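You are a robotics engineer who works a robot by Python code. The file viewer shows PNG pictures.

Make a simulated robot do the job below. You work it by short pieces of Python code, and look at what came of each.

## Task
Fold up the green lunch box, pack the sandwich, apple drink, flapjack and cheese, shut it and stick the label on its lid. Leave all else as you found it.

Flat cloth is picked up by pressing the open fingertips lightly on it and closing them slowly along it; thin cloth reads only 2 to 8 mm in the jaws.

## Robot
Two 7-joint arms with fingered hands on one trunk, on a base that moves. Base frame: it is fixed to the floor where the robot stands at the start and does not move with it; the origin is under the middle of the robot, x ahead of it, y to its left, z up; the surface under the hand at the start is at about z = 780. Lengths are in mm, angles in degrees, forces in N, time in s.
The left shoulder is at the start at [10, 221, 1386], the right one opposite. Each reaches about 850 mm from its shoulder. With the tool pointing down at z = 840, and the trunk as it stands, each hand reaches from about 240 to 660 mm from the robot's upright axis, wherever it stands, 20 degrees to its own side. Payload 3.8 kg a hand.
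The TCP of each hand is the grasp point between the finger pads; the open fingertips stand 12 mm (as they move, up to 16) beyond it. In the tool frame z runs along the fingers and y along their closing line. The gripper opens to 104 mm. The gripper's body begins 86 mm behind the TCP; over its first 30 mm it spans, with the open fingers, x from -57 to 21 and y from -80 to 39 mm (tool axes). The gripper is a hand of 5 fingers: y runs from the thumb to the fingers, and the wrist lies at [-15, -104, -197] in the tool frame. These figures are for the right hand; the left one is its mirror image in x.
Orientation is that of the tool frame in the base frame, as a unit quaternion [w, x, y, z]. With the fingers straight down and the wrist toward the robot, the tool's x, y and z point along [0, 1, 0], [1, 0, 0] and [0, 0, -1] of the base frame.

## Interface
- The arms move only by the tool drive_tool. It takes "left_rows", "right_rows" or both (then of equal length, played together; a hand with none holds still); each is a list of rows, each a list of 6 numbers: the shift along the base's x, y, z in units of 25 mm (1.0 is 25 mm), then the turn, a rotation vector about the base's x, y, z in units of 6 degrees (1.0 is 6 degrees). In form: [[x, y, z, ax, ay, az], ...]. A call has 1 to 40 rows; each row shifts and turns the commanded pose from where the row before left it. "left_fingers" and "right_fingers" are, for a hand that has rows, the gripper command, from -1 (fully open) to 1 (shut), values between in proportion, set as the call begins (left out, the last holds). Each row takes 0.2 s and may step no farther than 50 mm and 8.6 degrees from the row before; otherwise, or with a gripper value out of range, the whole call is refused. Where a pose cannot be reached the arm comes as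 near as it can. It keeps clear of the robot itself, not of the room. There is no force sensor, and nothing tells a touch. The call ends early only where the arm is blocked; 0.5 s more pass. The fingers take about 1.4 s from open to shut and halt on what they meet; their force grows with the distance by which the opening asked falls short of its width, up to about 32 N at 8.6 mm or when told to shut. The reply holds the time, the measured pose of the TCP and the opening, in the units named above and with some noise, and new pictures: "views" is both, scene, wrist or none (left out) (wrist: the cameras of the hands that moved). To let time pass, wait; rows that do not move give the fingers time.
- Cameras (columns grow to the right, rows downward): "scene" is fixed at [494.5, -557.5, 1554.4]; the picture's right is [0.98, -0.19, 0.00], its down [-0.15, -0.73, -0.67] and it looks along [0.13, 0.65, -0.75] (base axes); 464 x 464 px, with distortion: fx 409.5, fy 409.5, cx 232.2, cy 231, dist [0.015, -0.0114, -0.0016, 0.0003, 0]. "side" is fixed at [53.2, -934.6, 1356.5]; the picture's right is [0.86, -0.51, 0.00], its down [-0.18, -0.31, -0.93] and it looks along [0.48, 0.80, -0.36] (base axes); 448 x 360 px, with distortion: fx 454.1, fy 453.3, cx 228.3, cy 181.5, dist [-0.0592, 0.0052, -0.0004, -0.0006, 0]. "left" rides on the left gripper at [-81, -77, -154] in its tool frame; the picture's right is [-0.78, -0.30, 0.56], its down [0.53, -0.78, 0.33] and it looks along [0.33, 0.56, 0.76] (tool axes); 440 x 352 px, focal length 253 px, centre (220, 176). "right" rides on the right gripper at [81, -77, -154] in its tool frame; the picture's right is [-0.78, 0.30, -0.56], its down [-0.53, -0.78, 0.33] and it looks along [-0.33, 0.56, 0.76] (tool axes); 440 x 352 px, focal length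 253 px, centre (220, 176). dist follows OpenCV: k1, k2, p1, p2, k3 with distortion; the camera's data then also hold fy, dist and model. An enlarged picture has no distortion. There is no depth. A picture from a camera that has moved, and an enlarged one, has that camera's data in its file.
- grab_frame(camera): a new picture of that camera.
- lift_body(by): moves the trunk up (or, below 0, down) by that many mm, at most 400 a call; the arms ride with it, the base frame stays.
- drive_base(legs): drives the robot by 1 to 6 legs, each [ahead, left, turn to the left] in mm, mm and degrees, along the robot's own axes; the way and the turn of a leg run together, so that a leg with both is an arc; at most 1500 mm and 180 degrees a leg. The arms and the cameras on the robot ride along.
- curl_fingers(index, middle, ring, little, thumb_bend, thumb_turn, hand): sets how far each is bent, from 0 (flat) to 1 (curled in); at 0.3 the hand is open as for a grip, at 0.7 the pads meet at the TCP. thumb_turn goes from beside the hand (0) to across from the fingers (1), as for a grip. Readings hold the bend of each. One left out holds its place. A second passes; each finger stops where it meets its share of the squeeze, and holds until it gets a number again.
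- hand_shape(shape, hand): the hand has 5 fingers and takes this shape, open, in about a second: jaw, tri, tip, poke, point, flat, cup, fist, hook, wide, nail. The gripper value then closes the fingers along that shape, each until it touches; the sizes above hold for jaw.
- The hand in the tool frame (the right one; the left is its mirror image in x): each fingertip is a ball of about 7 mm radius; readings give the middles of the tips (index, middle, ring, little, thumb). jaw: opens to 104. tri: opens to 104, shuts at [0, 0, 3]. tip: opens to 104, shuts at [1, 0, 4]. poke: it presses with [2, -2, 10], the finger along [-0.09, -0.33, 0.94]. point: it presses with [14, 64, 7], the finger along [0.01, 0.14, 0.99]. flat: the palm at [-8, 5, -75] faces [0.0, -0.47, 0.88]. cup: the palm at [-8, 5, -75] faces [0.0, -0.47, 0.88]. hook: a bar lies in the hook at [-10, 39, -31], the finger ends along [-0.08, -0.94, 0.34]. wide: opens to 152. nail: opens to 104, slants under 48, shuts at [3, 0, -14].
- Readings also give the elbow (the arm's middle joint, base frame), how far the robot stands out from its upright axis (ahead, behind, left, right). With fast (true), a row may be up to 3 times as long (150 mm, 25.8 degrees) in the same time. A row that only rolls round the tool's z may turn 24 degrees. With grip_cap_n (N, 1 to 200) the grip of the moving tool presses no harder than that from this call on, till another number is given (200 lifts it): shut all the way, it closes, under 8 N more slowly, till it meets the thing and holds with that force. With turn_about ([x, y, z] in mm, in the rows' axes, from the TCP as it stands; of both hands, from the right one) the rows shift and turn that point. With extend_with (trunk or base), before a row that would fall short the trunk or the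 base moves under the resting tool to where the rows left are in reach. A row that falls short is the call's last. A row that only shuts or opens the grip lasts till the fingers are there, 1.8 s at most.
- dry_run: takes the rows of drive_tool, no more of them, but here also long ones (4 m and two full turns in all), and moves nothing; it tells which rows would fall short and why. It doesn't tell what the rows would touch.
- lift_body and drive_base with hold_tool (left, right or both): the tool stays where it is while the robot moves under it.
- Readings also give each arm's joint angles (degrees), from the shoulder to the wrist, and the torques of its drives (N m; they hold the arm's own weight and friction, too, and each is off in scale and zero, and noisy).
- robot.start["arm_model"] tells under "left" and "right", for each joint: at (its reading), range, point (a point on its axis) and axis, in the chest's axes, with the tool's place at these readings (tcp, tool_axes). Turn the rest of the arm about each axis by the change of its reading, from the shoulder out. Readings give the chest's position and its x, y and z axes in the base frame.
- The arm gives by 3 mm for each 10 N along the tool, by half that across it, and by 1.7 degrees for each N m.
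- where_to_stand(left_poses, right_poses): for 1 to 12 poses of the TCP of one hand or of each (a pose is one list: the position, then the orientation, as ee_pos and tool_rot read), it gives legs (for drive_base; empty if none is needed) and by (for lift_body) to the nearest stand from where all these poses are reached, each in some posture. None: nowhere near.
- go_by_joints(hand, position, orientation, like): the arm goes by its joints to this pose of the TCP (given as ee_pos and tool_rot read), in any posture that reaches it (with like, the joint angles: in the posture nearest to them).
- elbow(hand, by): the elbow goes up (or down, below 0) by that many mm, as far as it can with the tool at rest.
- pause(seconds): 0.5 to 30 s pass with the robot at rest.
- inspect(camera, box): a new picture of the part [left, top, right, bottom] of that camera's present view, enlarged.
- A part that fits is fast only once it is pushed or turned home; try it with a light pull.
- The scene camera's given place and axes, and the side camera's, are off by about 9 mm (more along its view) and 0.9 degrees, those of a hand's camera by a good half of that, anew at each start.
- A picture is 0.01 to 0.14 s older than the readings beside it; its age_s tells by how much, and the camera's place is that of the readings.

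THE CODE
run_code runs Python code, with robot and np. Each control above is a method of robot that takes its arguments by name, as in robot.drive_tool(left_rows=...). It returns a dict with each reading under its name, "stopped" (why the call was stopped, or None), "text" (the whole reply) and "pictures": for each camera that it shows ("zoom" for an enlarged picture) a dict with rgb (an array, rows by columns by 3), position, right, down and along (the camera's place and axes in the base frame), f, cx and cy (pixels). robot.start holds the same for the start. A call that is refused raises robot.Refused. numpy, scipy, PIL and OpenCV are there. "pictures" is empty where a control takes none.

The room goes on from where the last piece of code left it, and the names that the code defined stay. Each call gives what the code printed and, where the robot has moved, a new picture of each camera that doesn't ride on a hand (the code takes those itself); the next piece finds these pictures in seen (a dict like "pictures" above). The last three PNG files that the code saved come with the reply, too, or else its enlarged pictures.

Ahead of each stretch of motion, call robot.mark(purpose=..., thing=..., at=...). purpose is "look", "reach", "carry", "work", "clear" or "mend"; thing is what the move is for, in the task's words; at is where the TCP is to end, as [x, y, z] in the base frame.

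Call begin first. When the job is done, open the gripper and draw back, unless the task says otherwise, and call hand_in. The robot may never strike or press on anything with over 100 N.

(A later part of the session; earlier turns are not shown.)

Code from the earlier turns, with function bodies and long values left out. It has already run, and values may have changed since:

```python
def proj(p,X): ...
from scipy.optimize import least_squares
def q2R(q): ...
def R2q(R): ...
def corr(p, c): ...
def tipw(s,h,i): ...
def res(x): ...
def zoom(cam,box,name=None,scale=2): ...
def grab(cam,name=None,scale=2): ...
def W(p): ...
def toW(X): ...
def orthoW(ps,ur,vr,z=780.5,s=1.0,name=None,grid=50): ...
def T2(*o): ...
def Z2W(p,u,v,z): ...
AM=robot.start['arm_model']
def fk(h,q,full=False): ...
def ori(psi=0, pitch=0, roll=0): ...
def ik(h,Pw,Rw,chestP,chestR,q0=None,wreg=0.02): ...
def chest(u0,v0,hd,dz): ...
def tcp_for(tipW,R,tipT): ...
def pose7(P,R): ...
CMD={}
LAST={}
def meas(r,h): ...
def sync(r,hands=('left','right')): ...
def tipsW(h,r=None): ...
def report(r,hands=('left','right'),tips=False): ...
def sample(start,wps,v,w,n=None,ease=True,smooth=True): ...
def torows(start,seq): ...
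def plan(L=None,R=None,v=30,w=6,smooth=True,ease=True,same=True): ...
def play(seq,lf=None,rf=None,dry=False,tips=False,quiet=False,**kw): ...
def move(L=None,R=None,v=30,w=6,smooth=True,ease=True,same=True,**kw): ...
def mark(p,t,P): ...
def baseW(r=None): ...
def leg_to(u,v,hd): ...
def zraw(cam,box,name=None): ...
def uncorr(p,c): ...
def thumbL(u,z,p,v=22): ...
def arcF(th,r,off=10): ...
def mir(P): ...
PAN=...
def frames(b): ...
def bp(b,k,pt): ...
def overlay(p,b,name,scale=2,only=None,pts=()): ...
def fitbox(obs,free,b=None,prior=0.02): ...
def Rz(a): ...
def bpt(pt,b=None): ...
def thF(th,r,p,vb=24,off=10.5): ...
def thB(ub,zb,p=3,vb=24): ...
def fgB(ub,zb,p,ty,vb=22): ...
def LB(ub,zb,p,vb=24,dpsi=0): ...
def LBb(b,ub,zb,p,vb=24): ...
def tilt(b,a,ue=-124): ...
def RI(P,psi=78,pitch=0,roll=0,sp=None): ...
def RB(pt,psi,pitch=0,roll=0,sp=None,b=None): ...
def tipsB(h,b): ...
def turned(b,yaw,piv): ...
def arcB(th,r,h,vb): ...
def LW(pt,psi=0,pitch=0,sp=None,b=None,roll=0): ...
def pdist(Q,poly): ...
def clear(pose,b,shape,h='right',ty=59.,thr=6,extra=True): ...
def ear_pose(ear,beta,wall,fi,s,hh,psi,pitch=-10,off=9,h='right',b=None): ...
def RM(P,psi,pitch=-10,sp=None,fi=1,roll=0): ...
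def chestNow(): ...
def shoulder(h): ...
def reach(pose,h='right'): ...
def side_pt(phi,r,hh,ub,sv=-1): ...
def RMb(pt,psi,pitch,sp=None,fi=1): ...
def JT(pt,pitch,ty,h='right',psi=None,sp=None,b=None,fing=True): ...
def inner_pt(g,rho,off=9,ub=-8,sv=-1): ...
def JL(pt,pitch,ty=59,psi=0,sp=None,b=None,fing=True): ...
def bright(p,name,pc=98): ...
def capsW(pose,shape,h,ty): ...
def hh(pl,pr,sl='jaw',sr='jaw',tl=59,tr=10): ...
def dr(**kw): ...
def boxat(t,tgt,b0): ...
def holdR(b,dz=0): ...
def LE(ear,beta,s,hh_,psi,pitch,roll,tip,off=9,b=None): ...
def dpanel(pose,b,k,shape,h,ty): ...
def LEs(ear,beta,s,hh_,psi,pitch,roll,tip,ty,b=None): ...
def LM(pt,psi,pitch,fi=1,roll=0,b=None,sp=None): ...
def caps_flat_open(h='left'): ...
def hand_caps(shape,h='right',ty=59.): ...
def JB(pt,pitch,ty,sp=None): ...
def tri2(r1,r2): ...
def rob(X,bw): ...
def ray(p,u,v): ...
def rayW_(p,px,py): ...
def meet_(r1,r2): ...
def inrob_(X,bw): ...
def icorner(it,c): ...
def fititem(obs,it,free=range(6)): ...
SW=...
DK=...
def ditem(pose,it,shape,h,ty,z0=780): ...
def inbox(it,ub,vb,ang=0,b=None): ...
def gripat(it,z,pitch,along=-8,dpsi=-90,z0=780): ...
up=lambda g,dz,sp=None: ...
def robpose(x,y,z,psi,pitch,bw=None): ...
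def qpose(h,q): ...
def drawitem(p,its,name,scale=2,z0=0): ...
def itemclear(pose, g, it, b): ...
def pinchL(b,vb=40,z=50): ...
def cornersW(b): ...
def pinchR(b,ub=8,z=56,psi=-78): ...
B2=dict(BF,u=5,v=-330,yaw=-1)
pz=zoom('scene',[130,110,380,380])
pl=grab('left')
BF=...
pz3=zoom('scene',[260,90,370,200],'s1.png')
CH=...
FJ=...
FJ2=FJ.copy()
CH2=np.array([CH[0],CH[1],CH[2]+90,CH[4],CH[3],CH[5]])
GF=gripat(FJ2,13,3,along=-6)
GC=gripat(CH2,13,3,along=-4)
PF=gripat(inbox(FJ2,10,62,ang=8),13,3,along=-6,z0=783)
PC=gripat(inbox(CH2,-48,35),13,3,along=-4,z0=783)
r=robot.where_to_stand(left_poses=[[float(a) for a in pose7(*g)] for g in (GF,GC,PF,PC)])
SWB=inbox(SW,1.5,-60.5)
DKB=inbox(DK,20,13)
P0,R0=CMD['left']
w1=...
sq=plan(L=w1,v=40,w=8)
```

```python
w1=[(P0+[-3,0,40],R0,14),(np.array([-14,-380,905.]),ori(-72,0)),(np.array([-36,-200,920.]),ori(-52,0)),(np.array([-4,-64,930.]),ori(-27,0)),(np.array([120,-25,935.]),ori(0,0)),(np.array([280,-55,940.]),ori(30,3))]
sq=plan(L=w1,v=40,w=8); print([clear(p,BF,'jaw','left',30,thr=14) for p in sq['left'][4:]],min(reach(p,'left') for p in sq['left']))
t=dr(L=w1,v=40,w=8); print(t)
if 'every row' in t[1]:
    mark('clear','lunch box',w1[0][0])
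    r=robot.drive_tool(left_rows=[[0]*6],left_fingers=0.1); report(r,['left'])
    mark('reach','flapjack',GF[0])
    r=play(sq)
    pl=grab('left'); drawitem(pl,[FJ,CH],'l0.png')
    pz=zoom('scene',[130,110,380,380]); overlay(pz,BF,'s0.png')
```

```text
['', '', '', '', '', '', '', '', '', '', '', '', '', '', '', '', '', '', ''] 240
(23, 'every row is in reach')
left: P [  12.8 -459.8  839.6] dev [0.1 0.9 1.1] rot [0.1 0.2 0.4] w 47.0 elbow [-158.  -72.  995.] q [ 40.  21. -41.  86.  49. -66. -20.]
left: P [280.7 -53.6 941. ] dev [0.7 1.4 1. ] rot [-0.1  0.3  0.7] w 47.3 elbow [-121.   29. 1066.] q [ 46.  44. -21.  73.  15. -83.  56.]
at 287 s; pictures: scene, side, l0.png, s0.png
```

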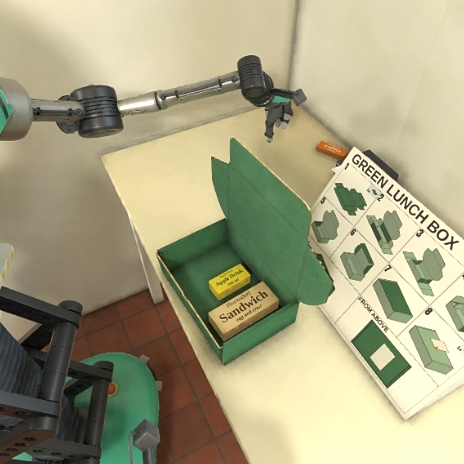

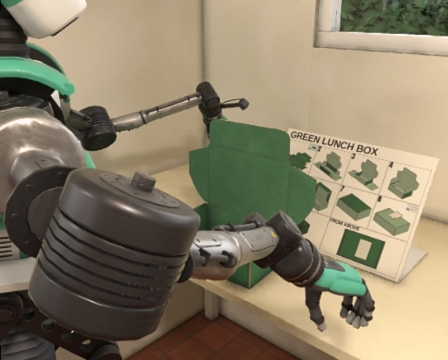

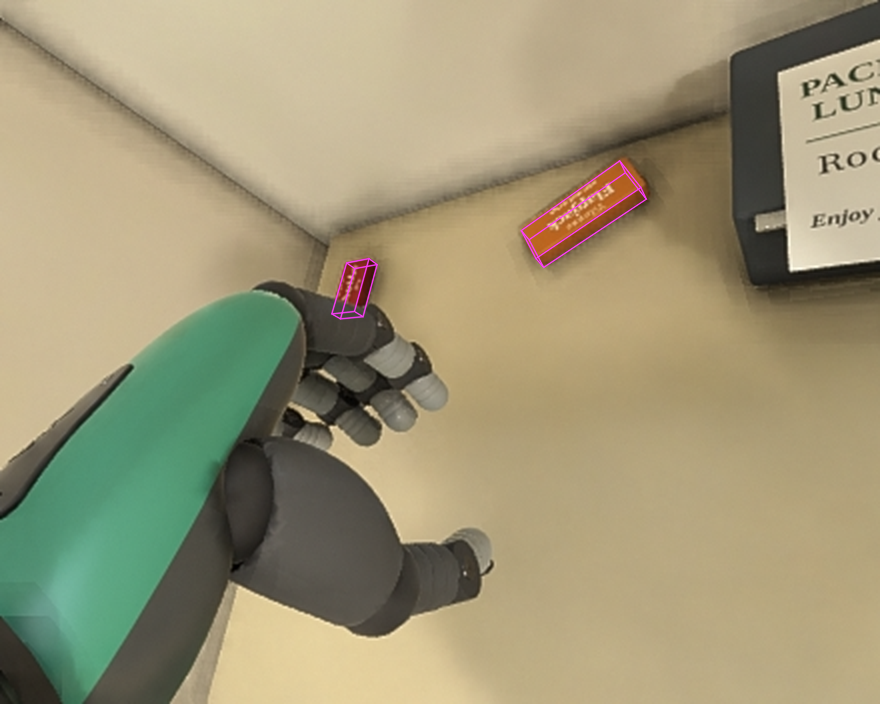

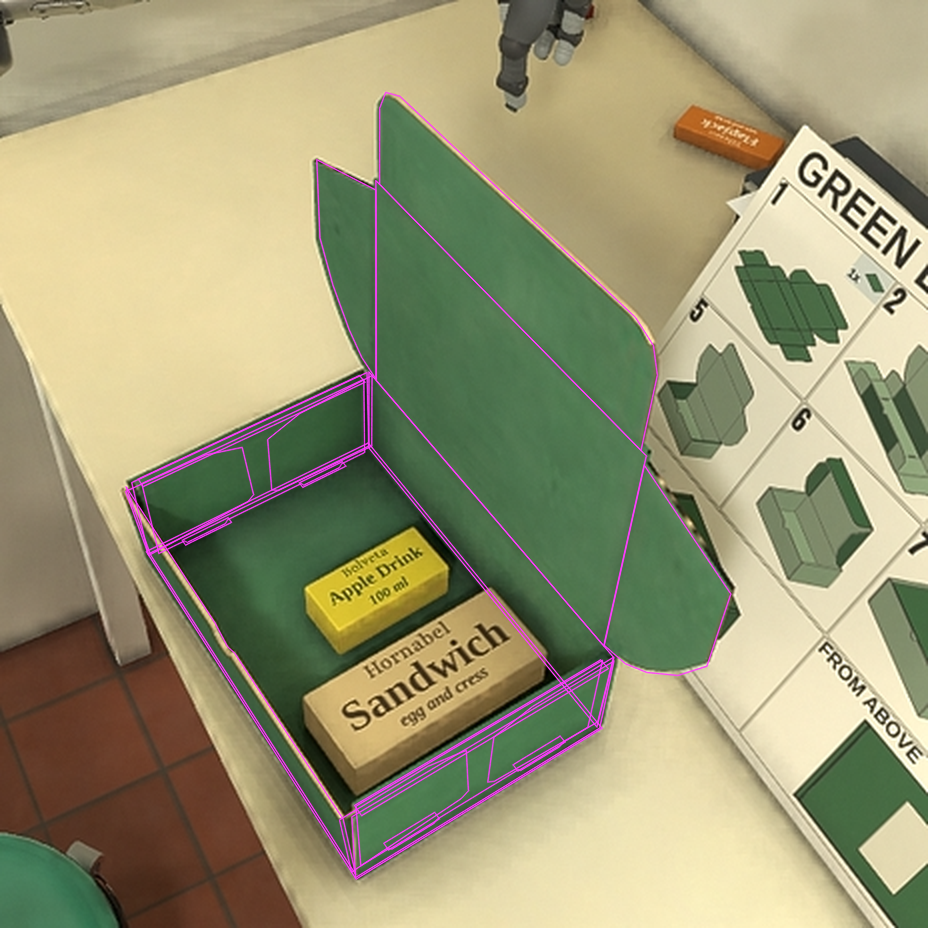

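```python
pLab0=zoom('left',[320,0,440,160],'l1.png')
leg=leg_to(-368,-177,-30); print(leg)
mark('reach','flapjack',GF[0])
r=robot.drive_base(legs=[leg]); LAST.update({k:v for k,v in r.items() if k!='pictures'}); sync(r); report(r); print(baseW(),shoulder('left'),r['stopped'])
print(reach(GF,'left'),reach(GC,'left'),dr(L=[up(GF,60),GF]))
pl=grab('left'); drawitem(pl,[FJ,CH],'l0.png')
```

```text
[59.08733818286002, 127.45040663424388, -5.0]
left: P [406.  -34.2 940.7] dev [0. 0. 0.] rot [0. 0. 0.] w 47.3 elbow [  12.   85. 1069.] q [ 46.  44. -21.  73.  15. -82.  56.]
right: P [-118.1 -666.5  888.7] dev [0. 0. 0.] rot [0. 0. 0.] w 29.1 elbow [-536. -661. 1205.] q [ 103.   83. -126.  125.   27.  -43.   74.]
[-360.  -176.   -30.1] [-227.    -0.4 1212.6] None
624 625 (8, 'left hand would fall short: row 4, 5, 6, 7 (row 4: the arm is stretched; short by 12.0 mm and 0.0 degrees; the last pose is in reach with the trunk moved by -200.0 mm; with extend_with the robot looks for a place from which the ro')
at 289 s; pictures: scene, side, l1.png, l0.png
```

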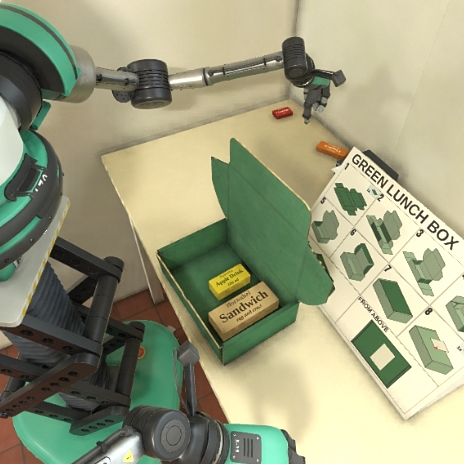

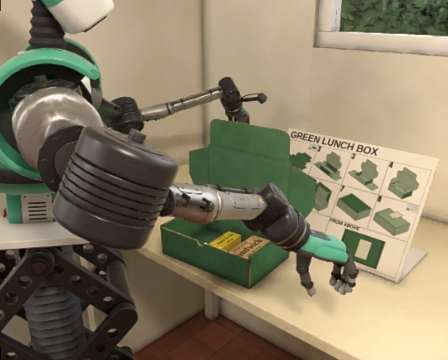

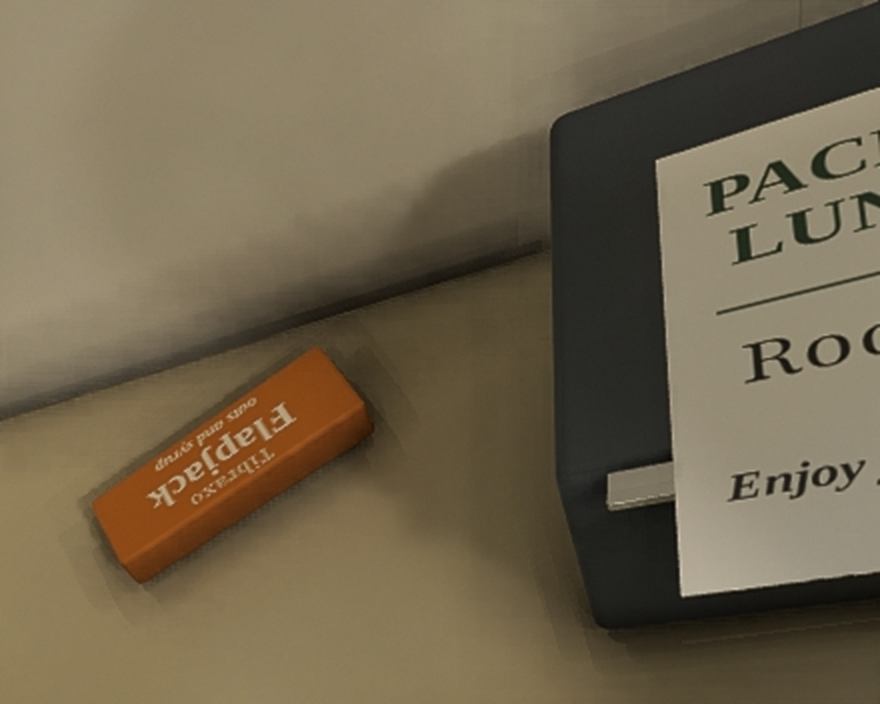

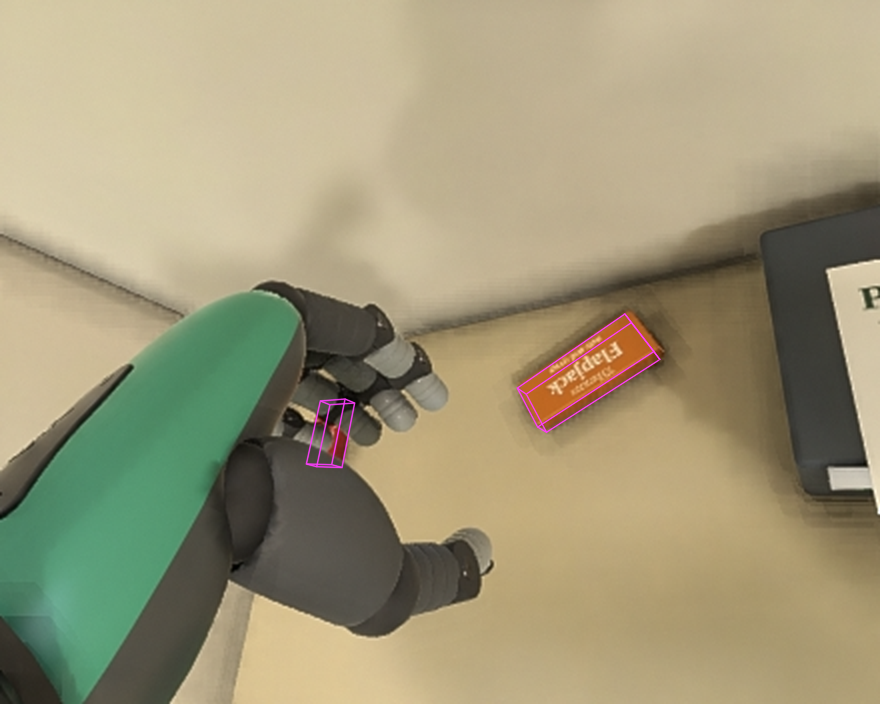

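```python
FJ=fititem([(pz3,(-1,1,1),518,428),(pz3,(1,1,1),746,510),(pz3,(1,-1,1),702,556),(pz3,(-1,-1,1),473,474),(pz3,(-1,-1,0),472,506),(pLab0,(-1,1,1),92,506),(pLab0,(1,1,1),319,347),(pLab0,(1,-1,1),366,405),(pLab0,(-1,-1,1),124,566),(pLab0,(-1,-1,0),141,583),(pLab0,(1,-1,0),374,430)],FJ)
FJ2=FJ.copy(); FJ2[2]+=180
for du in (-40,-30,-20,-10):
    g=(GF[0]+[du,0,0],GF[1]); print(du,reach(g,'left'),dr(L=[g],v=200,w=30)[1][:120])
g=(GF[0],ori(18,3,-6)); print(reach(g,'left'),dr(L=[g],v=200,w=30)[1][:120])
for du in (-40,-30,-20,-10):
    g=(GC[0]+[du,0,0],GC[1]); print(du,reach(g,'left'),dr(L=[g],v=100,w=30)[1][:120])
pa=zoom('scene',[20,190,220,390],'s0.png'); pb=zoom('side',[0,190,200,360],'d0.png')
```

```text
[497.2 -39.5 -62.4  88.5  31.8  15. ] res [ 0.1 -0.7  0.9  0.7  3.   1.5  1.8 -0.8 -0.1  0.   0.2  0.3 -0.9  1.  -1.6  0.6 -0.3  0.1  0.1  1.5 -0.1  1.5]
-40 587 left hand would fall short: row 1 (row 1: the arm is stretched; short by 8.0 mm and 0.0 degrees; the last pose is in rea
-30 596 left hand would fall short: row 1 (row 1: the arm is stretched; short by 21.0 mm and 0.0 degrees; the last pose is in re
-20 606 left hand would fall short: row 1 (row 1: the arm is stretched; short by 32.0 mm and 0.0 degrees; the last pose is in re
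-10 615 left hand would fall short: row 1 (row 1: the arm is stretched; short by 43.0 mm and 1.0 degrees; the last pose is in re
605 left hand would fall short: row 1 (row 1: the arm is stretched; short by 38.0 mm and 2.0 degrees; the last pose is in re
-40 590 left hand would fall short: row 5 (row 5: the arm is stretched; short by 18.0 mm and 2.0 degrees; the last pose is in re
-30 598 left hand would fall short: row 5 (row 5: the arm is stretched; short by 31.0 mm and 3.0 degrees; the last pose is in re
-20 607 left hand would fall short: row 4, 5 (row 4: the arm is stretched; short by 9.0 mm and 1.0 degrees; the last pose is in 
-10 616 left hand would fall short: row 4, 5 (row 4: the arm is stretched; short by 21.0 mm and 2.0 degrees; the last pose is in
at 289 s; pictures: scene, side, s0.png, d0.png
```

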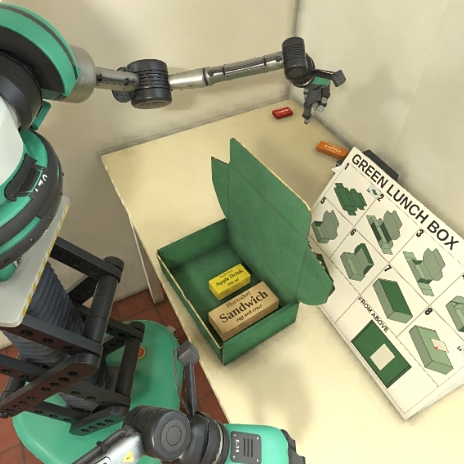

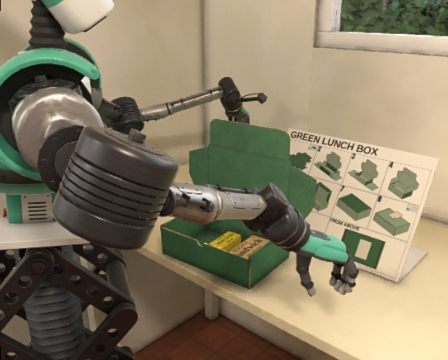

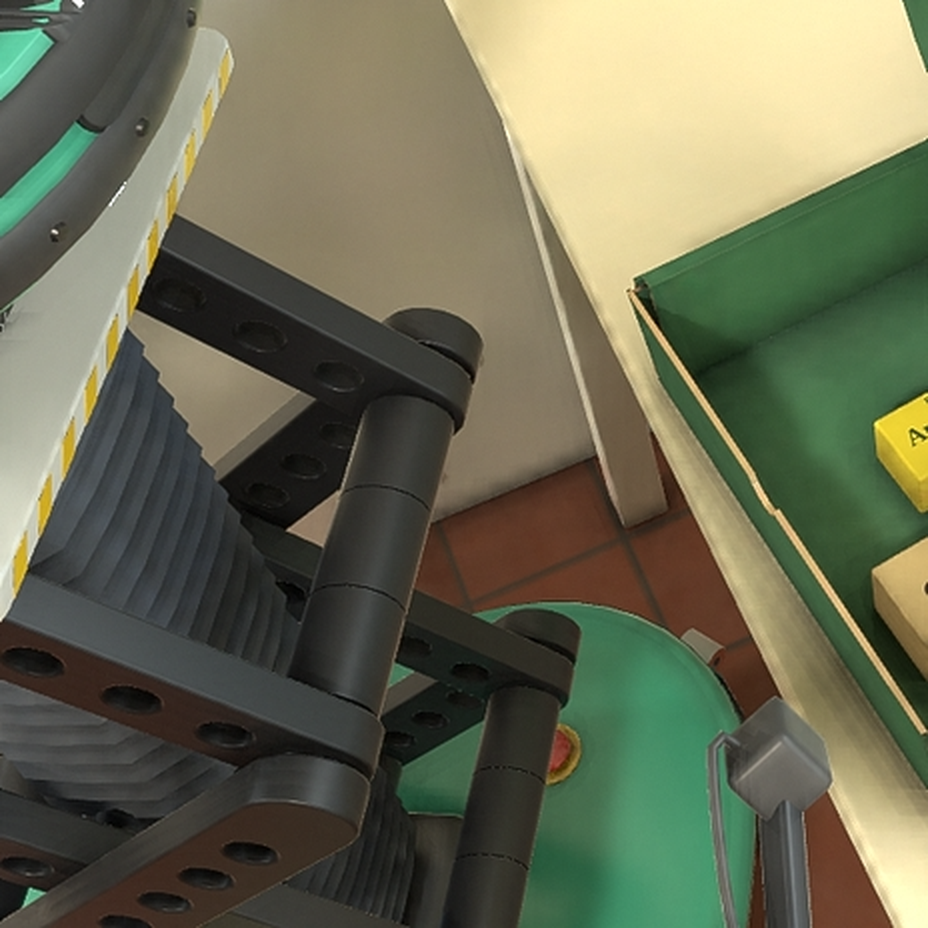

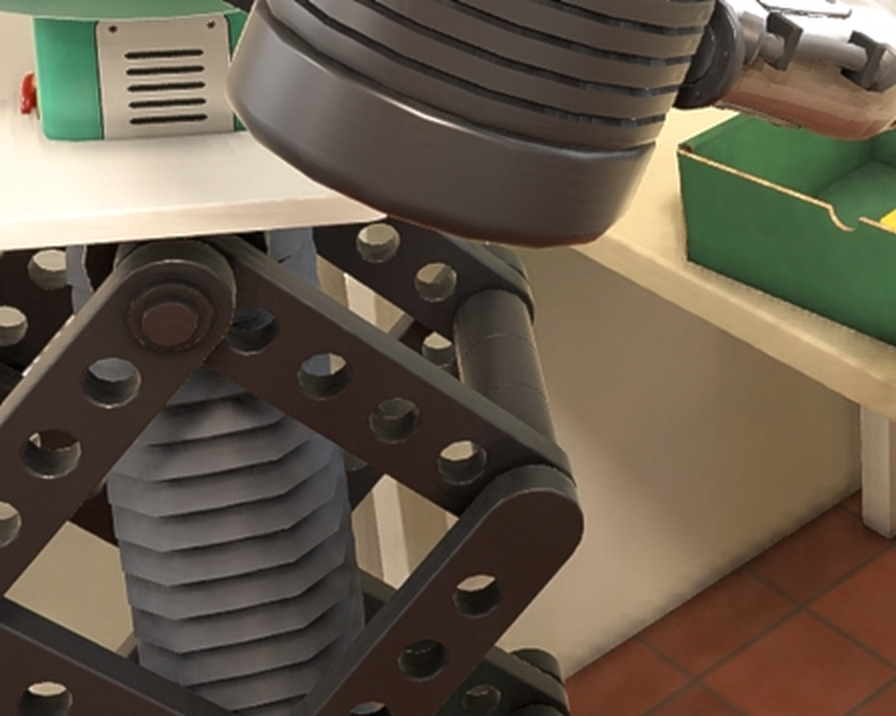

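```python
import re
def hint(g):
    a=torows(CMD['left'],plan(L=[g],v=60,w=10)['left']); t=robot.dry_run(left_rows=a)['text']
    m=re.search(r'trunk moved by (-?[\d.]+)',t); return 'ok' if 'every row' in t else (m.group(1) if m else t[:260])
PFJ=np.array([FJ[0],FJ[1],793.]); PCH=np.array([CH[0],CH[1],792.])
for psi,pi,ro in ((28,3,0),(20,3,0),(20,5,-5),(15,6,-6),(20,8,-8)):
    g=(PFJ,ori(psi,pi,ro)); print('F',psi,pi,ro,reach(g,'left'),hint(g))
for psi,pi,ro in ((-3,2,0),(3,3,0),(3,3,6),(5,5,8),(5,5,12)):
    g=(PCH,ori(psi,pi,ro)); print('C',psi,pi,ro,reach(g,'left'),hint(g))
print(T2([pa,pb],[(440,345),(505,285)]) if False else '')
```

```text
F 28 3 0 621 -150.0
F 20 3 0 612 -150.0
F 20 5 -5 599 -150.0
F 15 6 -6 593 -150.0
F 20 8 -8 588 -100.0
C -3 2 0 629 -100.0
C 3 3 0 619 -200.0
C 3 3 6 613 -200.0
C 5 5 8 605 -200.0
C 5 5 12 602 -150.0

at 289 s; pictures: scene, side
```

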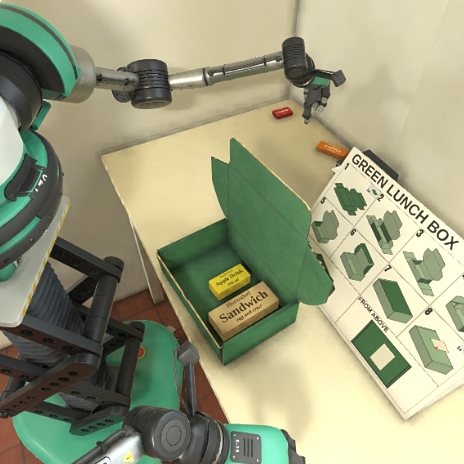

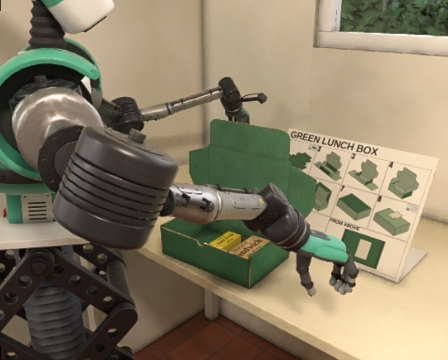

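```python
print(AM['left']['point'],AM['left']['tcp'],AM['left']['at'])
def wrist(pose,h='left'): return pose[0]+pose[1]@np.array([-15 if h=='right' else 15,-104.4,-197.3])
def reach(pose,h='right',S=None): return round(float(np.linalg.norm(wrist(pose,h)-(shoulder(h) if S is None else S))))
for q4 in (2,10,20,30,100,135,144):
    p,r_,pts=fk('left',[0,20,0,q4,0,0,0],True); print(q4,np.linalg.norm(pts[5]-pts[1]),np.linalg.norm(pts[6]-pts[1]))
print(qpose('left',LAST['left_joint angles'])[2],CMD['left'][0],wrist(CMD['left']))
for du in (-40,-30): g=(GF[0]+[du,0,0],GF[1]); print(reach(g,'left'))
print(reach(GF,'left'),reach(GC,'left'),wrist(GF),wrist(GC),wrist(PF),wrist(PC))
print(T2((pa,425,735),(pb,540,505)) , T2((pa,340,735),(pb,545,490)),T2((pa,440,335),(pb,505,275)))
print(LAST['chest axes'],robot.start['chest axes'],robot.start['chest position'])
```

```text
[[39.8, 152.0, 0.3], [39.8, 221.0, 0.3], [27.3, 258.5, -77.9], [27.2, 346.3, -264.9], [135.9, 344.3, -273.4], [353.7, 314.4, -235.7], [386.8, 314.4, -279.6]] [458.1, 299.4, -433.0] [-9.13, 25.3, 1.0, 110.37, 20.26, -63.09, 8.64]
2 621.0475205613917 676.02065935829
10 622.9125540638231 677.720917463212
20 620.9906375453771 675.2866675580831
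30 614.3584182389358 667.8063534334519
100 444.7604382312273 484.2730348845603
135 293.8316852913057 324.0535071914901
144 250.2211797958255 278.6107593161561
[[-261.5  -60.2 1212.6]
 [-227.    -0.4 1212.6]
 [-160.2   31.  1165.4]
 [  13.9   84.7 1067.9]
 [ 115.5   45.9 1075.6]
 [ 297.2  -70.5 1132.1]
 [ 329.   -55.3 1089.9]] [406.  -34.2 940.7] [ 296.6  -69.9 1132.5]
628
637
665 669 [391.8 -83.6 984.6] [362.5 218.1 984.6] [ -22.3 -155.7  987.6] [ -60.1 -185.7  987.6]
(array([-279. , -294.8,  732.3]), array([11.5, 11.5])) (array([-301.6, -313.2,  770.9]), array([2.9, 2.9])) (array([-196.7, -133.5,  782.3]), array([4., 4.]))
[[0.9722, -0.221, -0.0769], [0.2217, 0.9751, 0.0005], [0.0749, -0.0175, 0.997]] [[1.0, 0.0, -0.0002], [0.0, 1.0, 0.0], [0.0002, 0.0, 1.0]] [-30.3, -0.9, 1385.0]
at 289 s; pictures: none, as the robot has not moved
```

```python
leg=leg_to(-351,-137,-43); print(leg)
mark('reach','flapjack',GF[0])
r=robot.drive_base(legs=[leg],hold_tool='left'); LAST.update({k:v for k,v in r.items() if k!='pictures'}); sync(r); report(r); print(baseW(),shoulder('left'),r['stopped'],r['text'][:200])
FJ2=FJ.copy(); FJ2[2]+=180
GF=gripat(FJ2,13,3,along=-6)
print(reach(GF,'left'),reach(GC,'left'),dr(L=[up(GF,50),GF]),dr(L=[up(GC,50),GC]))
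pl=grab('left'); drawitem(pl,[FJ,CH],'l0.png')
```

```text
[-15.992598125199933, 36.797463952011995, -12.899999999999999]
left: P [406.1 -33.9 940.6] dev [0. 0. 0.] rot [0. 0. 0.] w 47.3 elbow [  43.  132. 1075.] q [ 23.  58.  -5.  87.  21. -87.  65.]
right: P [-225.4 -670.5  889.1] dev [0. 0. 0.] rot [0. 0. 0.] w 29.1 elbow [-632. -575. 1208.] q [ 103.   83. -126.  125.   27.  -43.   74.]
[-356.1 -136.4  -42.7] [-182.7    2.3 1212.5] None clock: 291.6
left_ee_pos: [881.0, 331.9, 940.6]
left_tool_rot: [0.01, 0.4, 0.916, 0.023]
left_width: 47.3
left_shape: jaw
left_bend: [0.52, 0.52, 0.52, 0.52, 0.52, 1.0]
left_fingertips: [[-5.8, 30.2, 
624 629 (8, 'every row is in reach') (12, 'left hand would fall short: row 12 (row 12: the arm is stretched; short by 12.0 mm and 0.0 degrees; the last pose is in reach with the trunk moved by -150.0 mm; with extend_with the robot looks for a place from which the rows are ')
at 292 s; pictures: scene, side, l0.png
```

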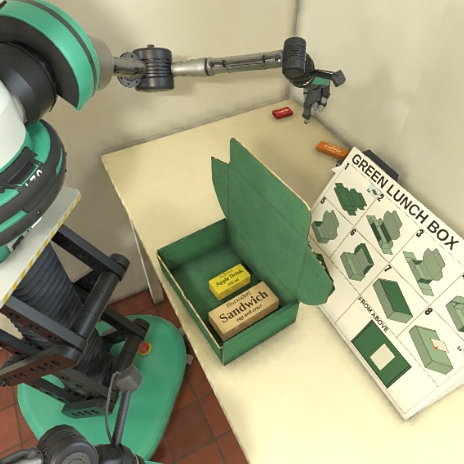

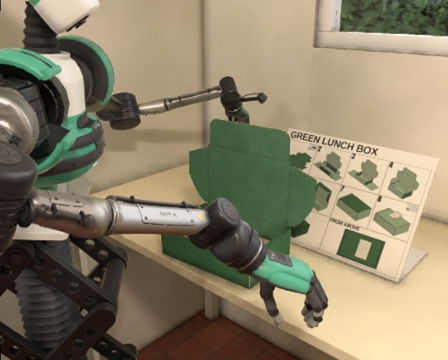

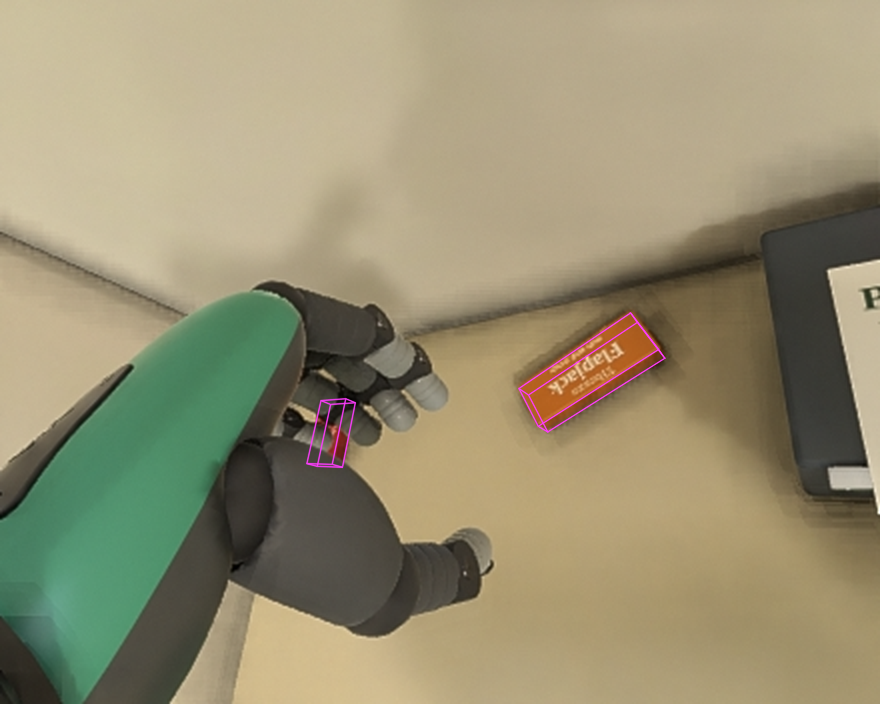

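```python
pz=zoom('scene',[150,220,310,380],'s0.png')
GF=(np.array([FJ[0],FJ[1],792.8])+Rz(FJ2[2])@[-5,0,0],ori(23,3,-3))
print(reach(GF,'left'),ditem(GF,FJ2,'jaw','left',30),clear(GF,BF,'jaw','left',30,thr=8))
for ub,vb,ang,pi in ((15,62,8,3),(15,62,8,-4),(15,62,4,-8),(10,66,8,-6),(18,60,8,-6)):
    it=inbox(FJ2,ub,vb,ang); g=gripat(it,13,pi,along=-5,z0=783)
    print(ub,vb,ang,pi,reach(g,'left'),reach(up(g,225),'left'),clear(g,BF,'jaw','left',28,thr=14),ditem(g,DKB,'jaw','left',28,783))
```

```text
615 {'i': 6.1, 'm': 7.5, 't': 5.3} i/table:3.7 m/table:2.8 r/table:5.9 t/table:0.2
15 62 8 3 321 229 i/floor:3.5 i/table:6.5 m/floor:3.5 m/table:6.5 r/floor:7.5 r/table:10.5 l/B:14.0 l/lid:13.5 t/floor:0.5 t/table:3.5 t/eFL:0.2 t/eBL:-1.7 t/oL:-1.0 t/sL:-4.5 t/iL:-8.0 {'i': -12.5, 'm': -11.8, 'r': -9.0, 'l': 0.0}
15 62 8 -4 328 250 i/floor:0.1 i/table:3.1 m/floor:0.1 m/table:3.1 r/floor:4.0 r/table:7.0 l/B:12.7 l/lid:12.1 t/floor:4.0 t/table:7.0 t/eFL:6.2 t/eBL:5.1 t/oL:5.2 t/sL:0.8 t/iL:-1.8 {'i': -15.3, 'm': -13.7, 'r': -10.8, 'l': -3.9}
15 62 4 -8 336 266 i/floor:-1.9 i/table:1.1 m/floor:-1.9 m/table:1.1 r/floor:2.1 r/table:5.1 l/lid:12.9 t/floor:5.9 t/table:8.9 t/sL:3.0 t/iL:1.3 t/eFL:11.6 t/eBL:8.4 t/oL:8.3 {'i': -16.4, 'm': -16.4, 'r': -13.3, 'l': -7.5}
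10 66 8 -6 326 250 i/floor:-0.9 i/table:2.1 m/floor:-0.9 m/table:2.1 r/floor:3.1 r/table:6.1 t/floor:4.9 t/table:7.9 t/eFL:2.7 t/eBL:6.2 t/oL:3.1 t/sL:-1.7 t/iL:-3.9 {'i': -13.7, 'm': -13.5, 'r': -10.3, 'l': -2.2}
18 60 8 -6 333 259 i/floor:-0.9 i/table:2.1 m/floor:-0.9 m/table:2.1 r/floor:3.1 r/table:6.1 l/B:9.4 l/lid:8.6 t/floor:4.9 t/table:7.9 t/sL:4.1 t/iL:2.1 t/eFL:11.5 t/eBL:8.5 t/oL:9.1 palm/lid:14.0 {'i': -17.5, 'm': -15.2, 'r': -13.2, 'l': -6.1}
at 292 s; pictures: s0.png
```

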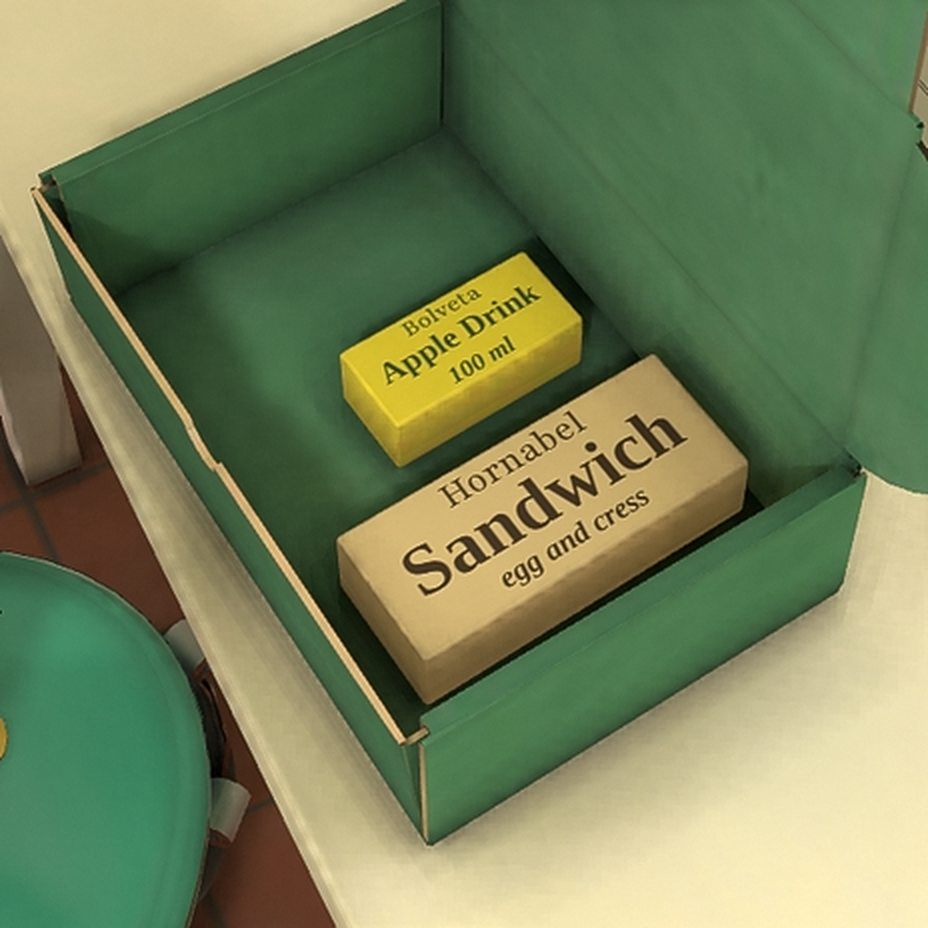

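```python
def fit_in(obs,it,b):
    # item on the box floor (z0=783)
    it=np.array(it,float)
    def f(x):
        t=it.copy(); t[:3]=x; out=[]
        for p,c,u,v in obs:
            X=W(icorner(t,c)+[0,0,3]); out+=list((proj(p,X)[0]-[u/2,v/2])*((X-p['position'])@p['along'])/p['f'])
        return out
    s=least_squares(f,it[:3]); it[:3]=s.x; pb_=Rz(-b['yaw'])@np.array([it[0]-b['u'],it[1]-b['v'],0]); print('in box',np.round(pb_[:2],1),round(it[2]-b['yaw'],1),'res',np.round(s.fun,1)); return it
BF=fitbox([(pz,'oR',(-87,-134,-3),430,846),(pz,'oR',(87,-134,-3),840,592),(pz,'F',(-165,-131,-1.5),404,742),(pz,'F',(-165,131,-1.5),33,191),(pz,'oL',(-87,211,-3),41,175),(pz,'oR',(-87,-211,-3),422,738),(pz,'oR',(87,-211,-3),865,474)],['u','v','yaw','F'],BF); BX=dict(BF)
DKB=fit_in([(pz,(-1,1,1),340,355),(pz,(1,1,1),523,251),(pz,(1,-1,1),582,318),(pz,(-1,-1,1),398,426),(pz,(-1,-1,0),400,467)],DKB,BF)
SWB=fit_in([(pz,(-1,1,1),337,537),(pz,(1,1,1),653,353),(pz,(1,-1,1),747,463),(pz,(-1,-1,1),426,660)],SWB,BF)
def dit(a,c):
    pts=np.array([icorner(a,(x,y,0)) for x in np.linspace(-1,1,9) for y in (-1,1)]+[icorner(a,(x,0,0)) for x in (-1,1)])
    Y=(pts-[c[0],c[1],780])@Rz(c[2]); q=np.abs(Y[:,:2])-np.array(c[3:5])/2
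    return (np.linalg.norm(np.maximum(q,0),axis=1)+np.minimum(q.max(1),0)).min()
WALLS=['F','B','iL','sL','iR','sR','lid','dL']
def score(it,g,others,ty):
    Fm=frames(BF); C=capsW(g,'jaw','left',ty); X=np.vstack([x for n,x,r in C]); rr=np.concatenate([[r]*len(x) for n,x,r in C])
    d=[(pdist((X-Fm[k][1])@Fm[k][0],PAN[k][3])-rr).min() for k in WALLS]
    for o in others:
        Y=(X-np.array([o[0],o[1],783+o[5]/2]))@Rz(o[2]); q=np.abs(Y)-np.array(o[3:6])/2
        d.append((np.linalg.norm(np.maximum(q,0),axis=1)+np.minimum(q.max(1),0)-rr).min()); d.append(min(dit(it,o),dit(o,it)))
    c=(np.array([icorner(it,(x,y,0)) for x in (-1,1) for y in (-1,1)])-[BF['u'],BF['v'],0])@Rz(BF['yaw'])
    d+=[119-np.abs(c[:,1]).max(),c[:,0].min()+77,85-c[:,0].max()]
    return min(d)
from scipy.optimize import differential_evolution as de
def fF(x): it=inbox(FJ2,x[0],x[1],x[2]); return -score(it,gripat(it,15,x[4],along=x[3],z0=783),[DKB,SWB],27)
for al in ((-30,5),(-8,0)):
    s=de(fF,[(-50,40),(20,100),(-15,100),al,(-10,5)],seed=1,maxiter=25,popsize=8,polish=False); print(np.round(s.x,1),-s.fun)
```

```text
{'u': -12.6, 'v': -330.2, 'yaw': 4.9, 'F': 86.2} res [ 0.6  0.1 -0.  -0.8 -0.2  0.1 -0.7 -1.8 -0.6 -1.   1.2  1.9 -0.3  1. ]
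in box [21.7 14.1] 1.6 res [ 0.2 -0.7 -0.3 -0.2 -0.   0.2 -0.   0.1  0.2  0.6]
in box [  7.  -63.1] 0.8 res [ 0.2 -0.2 -0.3  0.1  0.   0.1  0.   0. ]
[-23.7  68.3  58.4   4.    1.6] 4.306630426074445
[-20.8  69.4  58.6  -0.    3.8] 3.206677368553823
at 292 s; pictures: none, as the robot has not moved
```

```python
CH2=np.array([CH[0],CH[1],CH[2]+90,CH[4],CH[3],CH[5]])
FJB=inbox(FJ2,-22,69,58)
def fC(x): it=inbox(CH2,x[0],x[1],x[2]); return -score(it,gripat(it,14,x[4],along=x[3],z0=783),[DKB,SWB,FJB],40)
for rng in ((-20,60),(60,130),(130,200)):
    s=de(fC,[(-60,65),(-20,100),rng,(-8,0),(-10,8)],seed=1,maxiter=25,popsize=8,polish=False); print(np.round(s.x,1),-s.fun)
```

```text
[30.4 93.1  0.  -3.3 -2.7] -3.7899101809388807
[29.9 49.8 92.2 -7.8  2.9] -1.2460287772649572
[ 62.3  69.  178.7  -5.8   3. ] -6.422027492601421
at 292 s; pictures: none, as the robot has not moved
```

```python
import time
def fF2(x): it=inbox(FJ2,x[0],x[1],x[2]); return score(it,gripat(it,14,x[4],along=x[3],z0=783),[DKB,SWB],27),it
def fC2(x,fj): it=inbox(CH2,x[0],x[1],x[2]); return score(it,gripat(it,13,x[4],along=x[3],z0=783),[DKB,SWB,fj],39)
t0=time.time(); rng=np.random.default_rng(0); good=[]
while time.time()-t0<25:
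    x=[rng.uniform(-50,40),rng.uniform(40,95),rng.uniform(-15,125),rng.uniform(-30,15),rng.uniform(-8,5)]
    s,it=fF2(x)
    if s>-1: good.append((round(s,1),np.round(x)))
good.sort(key=lambda a:-a[0]); print(len(good))
for g in good[:30]: print(g)
```

```text
5
(np.float64(1.6), array([-22.,  70.,  61.,  -2.,  -1.]))
(np.float64(0.2), array([-18.,  72.,  62.,   7.,   1.]))
(np.float64(0.1), array([-20.,  71.,  65.,  -3.,   1.]))
(np.float64(-0.5), array([-12.,  68.,  51.,   5.,  -0.]))
(np.float64(-0.6), array([-14.,  67.,  55.,   7.,  -2.]))
at 292 s; pictures: none, as the robot has not moved
```

```python
GF=(np.array([FJ[0],FJ[1],792.8]),ori(23,3,-3))
FJB=inbox(FJ2,-23,69,59)
def place_for(g,it,it2,dz=3):
    Rr=Rz(it2[2]-it[2]); return (np.array([it2[0],it2[1],780+dz])+Rr@(g[0]-[it[0],it[1],780]),Rr@g[1])
PF=gripat(FJB,13.5,2,along=0,z0=783)
print(reach(GF,'left'),reach(PF,'left'),score(FJB,PF,[DKB,SWB],27),dr(L=[up(GF,50),GF]))
def route(*a): return [(np.array(x[:3],float),ori(*x[3:])) for x in a]
hi=route((440,-50,900,10,3),(250,-90,1040,-30,0),(90,-160,1065,-65,-8),(-5,-230,1030,-75,-12),(-25,-262,930,-65,-12),(-38,-264,870,-42,-5))
wp=[up(GF,50),GF,up(GF,40)]+hi+[PF]
print([reach(g,'left') for g in hi]); print(dr(L=wp,v=50,w=8))
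for k in range(3,len(hi)+1): print(k,dr(L=hi[:k],v=50,w=8))
```

```text
613 305 2.2009899333033527 (8, 'every row is in reach')
[525, 352, 276, 247, 258, 256]
(28, 'left hand would fall short: row 19, 20, 26, 27, 28 (row 19: joint 4 at its end (1 is at the shoulder); short by 10.0 mm and 1.0 degrees; another posture of the arm reaches the last pose; with extend_with the robot looks for a plac')
3 (13, 'every row is in reach')
4 (16, 'every row is in reach')
5 (18, 'left hand would fall short: row 16, 17 (row 16: joint 4 at its end (1 is at the shoulder); short by 40.0 mm and 4.0 degrees; another posture of the arm reaches the last pose; with extend_with the robot looks for a place from which')
6 (21, 'every row is in reach')
at 292 s; pictures: scene, side
```

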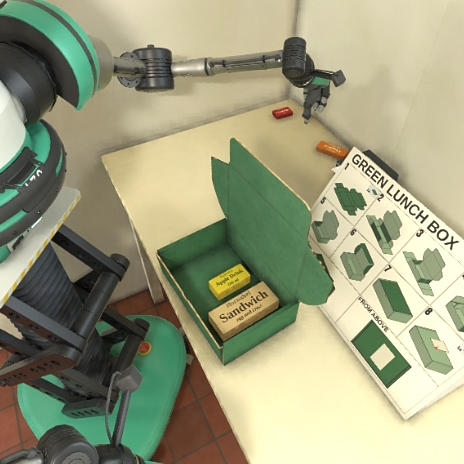

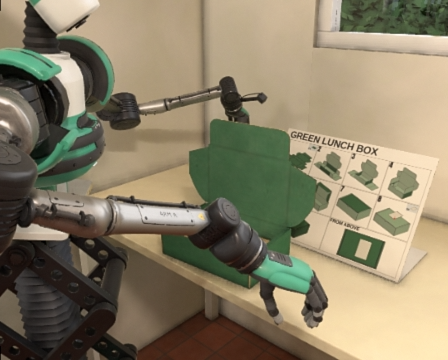

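```python
def elbowmax(g,h='left'):
    S=shoulder(h); d=wrist(g,h)-S; n=np.linalg.norm(d); al=np.arccos(np.clip((294**2+n*n-329**2)/(2*294*n),-1,1)); ga=np.arccos(d[1]/n)
    return round(S[1]+294*np.cos(max(ga-al,0)))
hi=route((470,-48,870,18,3),(310,-115,1065,-8,5),(130,-225,1150,-38,5),(-12,-305,1125,-56,0),(-36,-322,1000,-55,-3),(-42,-305,895,-46,-3),(-44,-270,843,-31,0))
save=CMD['left']; CMD['left']=GF
sq=plan(L=hi+[PF],v=45,w=8); CMD['left']=save
for p in sq['left']:
    q,e,pts=ik('left',*p,*chestNow())
    print(np.round(p[0]),reach(p,'left'),elbowmax(p),np.round(q),round(e),itemclear(p,GF,FJ2,BF),clear(p,BF,'jaw','left',24,thr=14))
a=torows(CMD['left'],plan(L=[up(GF,50),GF],v=60)['left']+sq['left']); print(len(a),robot.dry_run(left_rows=a)['text'][:400])
```

```text
[492. -41. 812.] 601 53 [ 45.  29.  18.  41. -14. -55.  40.] 0 (427.7, 'dL') 
[480. -45. 847.] 580 83 [ 40.  28.  20.  54. -12. -63.  35.] 0 (411.0, 'dL') 
[463. -50. 884.] 553 112 [ 37.  27.  22.  66. -10. -71.  29.] 0 (390.4, 'dL') 
[441. -58. 921.] 522 138 [ 34.  26.  23.  77.  -7. -78.  24.] 0 (368.4, 'dL') 
[417. -68. 957.] 491 160 [ 32.  25.  24.  87.  -4. -84.  20.] 0 (343.2, 'dL') 
[389. -79. 991.] 460 176 [ 31.  25.  24.  96.  -1. -91.  16.] 0 (314.0, 'dL') 
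[ 360.  -92. 1022.] 430 189 [ 31.  24.  24. 104.   1. -97.  13.] 0 (282.3, 'dL') 
[ 330. -105. 1050.] 403 198 [  31.   24.   23.  110.    3. -103.   11.] 0 (249.1, 'dL') 
[ 300. -120. 1072.] 379 205 [  32.   24.   22.  116.    6. -108.   10.] 0 (213.4, 'T') 
[ 268. -138. 1095.] 357 209 [  34.   24.   20.  121.    9. -114.    9.] 0 (175.3, 'T') 
[ 234. -159. 1116.] 339 208 [  32.   38.   13.  125.   28. -115.   23.] 0 (136.4, 'T') 
[ 199. -182. 1134.] 322 204 [  34.   45.    8.  129.   39. -115.   31.] 0 (97.5, 'T') 
[ 164. -205. 1146.] 308 197 [  39.   49.    2.  132.   47. -115.   37.] 0 (62.5, 'T') 
[ 128. -226. 1150.] 294 188 [  43.   49.   -4.  135.   52. -115.   40.] 0 (36.0, 'T') 
[  86. -250. 1148.] 282 169 [  50.   49.  -13.  137.   56. -115.   46.] 0 (31.1, 'T') 
[  42. -274. 1142.] 273 142 [  57.   47.  -23.  139.   59. -115.   53.] 0 (28.8, 'T') 
[   5. -295. 1133.] 269 114 [  62.   43.  -31.  140.   60. -115.   56.] 0 (32.9, 'T') 
[ -15. -307. 1121.] 269 95 [  61.   39.  -34.  140.   58. -115.   55.] 0 (46.3, 'T') 
[ -25. -315. 1086.] 263 68 [  54.   36.  -36.  141.   50. -115.   54.] 0 (56.3, 'T') 
[ -33. -321. 1035.] 259 42 [  40.   30.  -35.  142.   34. -115.   47.] 0 (63.5, 'lid') 
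[ -37. -322.  989.] 261 34 [  22.   19.  -31.  142.   14. -114.   32.] 0 (67.6, 'lid') 
[ -40. -316.  943.] 264 44 [  12.   20.  -32.  141.    5. -107.   32.] 0 (70.3, 'lid') 
[ -42. -307.  902.] 269 65 [  3.  20. -32. 140.  -2. -99.  33.] 0 (36.1, 'F') 
[ -43. -292.  874.] 270 87 [ -5.  20. -32. 140. -11. -94.  38.] 0 (23.0, 'F') 
[ -44. -272.  850.] 271 110 [-12.  20. -32. 140. -19. -89.  45.] 0 (18.5, 'iL') 
[ -43. -265.  818.] 290 122 [-16.  20. -33. 136. -25. -84.  51.] 0 (11.0, 'iL') t/F:5.5
[ -41. -263.  796.] 305 126 [-18.  20. -33. 133. -28. -80.  54.] 0 (9.2, 'iL') i/floor:3.3 i/table:6.3 m/floor:3.3 m/table:6.3 r/floor:7.3 r/table:10.3 t/floor:1.7 t/table:4.7 t/F:3.0 t/iL:13.9
32 every row is in reach
left fingertips at the last pose, as now bent (base frame): [[551.0, -30.0, 793.0], [555.0, -14.0, 793.0], [557.0, 3.0, 797.0], [561.0, 18.0, 810.0], [492.0, -15.0, 792.0]]
at 292 s; pictures: scene, side
```

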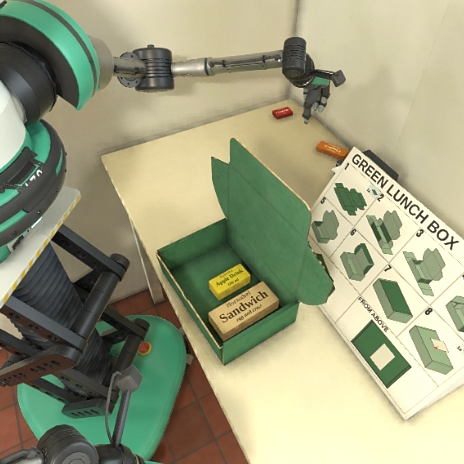

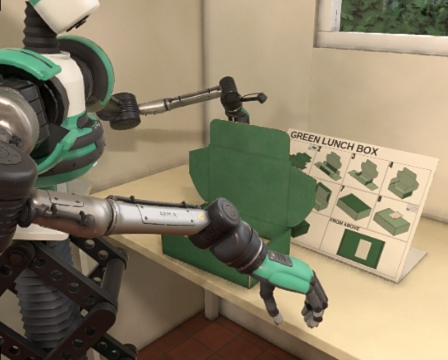

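```python
mark('reach','flapjack',GF[0])
r=move(L=[(GF[0]+[-14,2,62],GF[1]),up(GF,26)],v=28,tips=True)
pl=grab('left'); drawitem(pl,[FJ],'l0.png')
```

```text
left: P [496.6 -40.9 818. ] dev [-0.6 -1.4 -0.8] rot [0.1 0.  0. ] w 47.3 elbow [  71.   29. 1069.] q [ 46.  42. -16.  40.  12. -55.  55.]
   tips [[526.9, -34.4, 816.0], [521.6, -18.6, 815.1], [514.2, -2.8, 819.0], [509.3, 11.7, 829.9], [468.1, -53.4, 813.2]] bend [0.52, 0.52, 0.52, 0.52, 0.52, 1.0]
at 294 s; pictures: scene, side, l0.png
```

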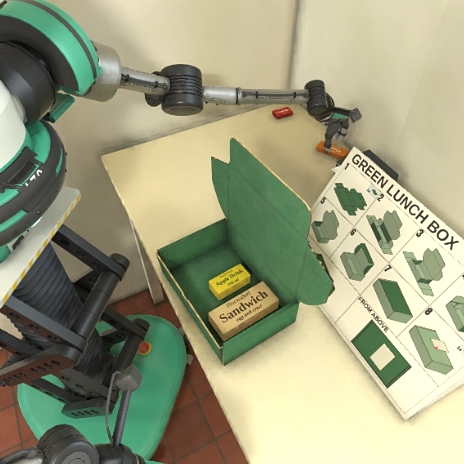

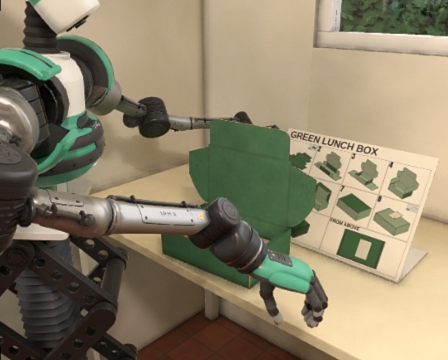

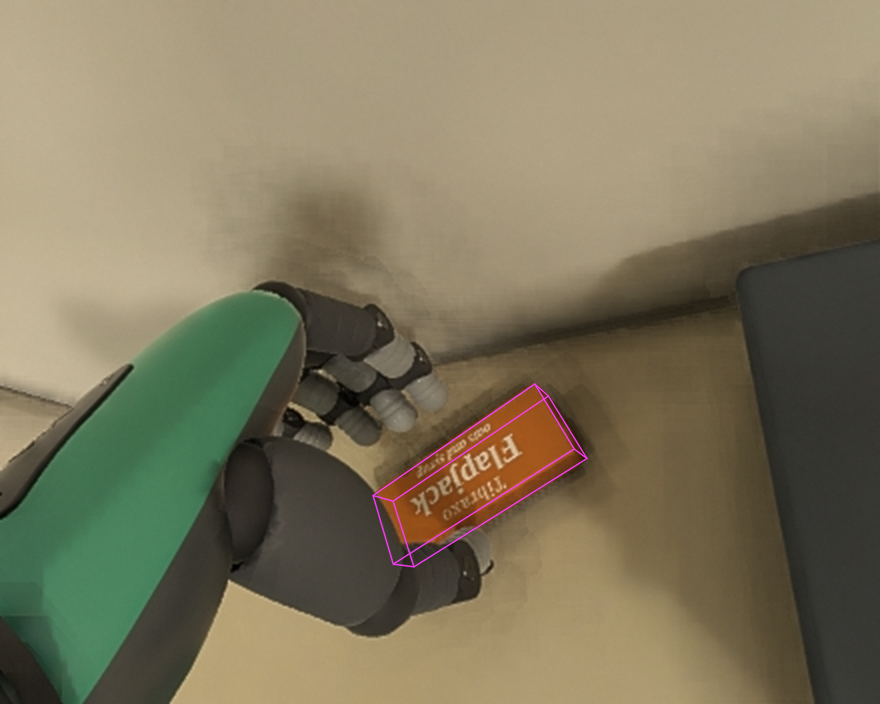

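```python
r=move(L=[up(GF,0.4)],v=12)
r=robot.drive_tool(left_rows=[[0]*6],left_fingers=1,grip_cap_n=10); report(r,['left'],True)
pl=grab('left'); drawitem(pl,[FJ],'l0.png')
```

```text
left: P [498.4 -40.1 793.5] dev [ 1.2 -0.6  0.3] rot [-0.1  0.2  0. ] w 47.4 elbow [  72.   12. 1069.] q [ 49.  40. -17.  31.  10. -49.  55.]
left: P [497.3 -39.8 792.2] dev [ 0.1 -0.4 -1. ] rot [-0.1  0.2  0. ] w 27.8 elbow [  72.   12. 1069.] q [ 49.  40. -17.  31.  10. -49.  55.]
   tips [[518.7, -37.3, 790.0], [510.3, -22.6, 788.7], [501.8, -6.5, 791.5], [496.3, 5.9, 803.2], [475.2, -49.4, 788.2]] bend [0.6, 0.61, 0.62, 0.65, 0.57, 1.0]
at 297 s; pictures: scene, side, l0.png
```

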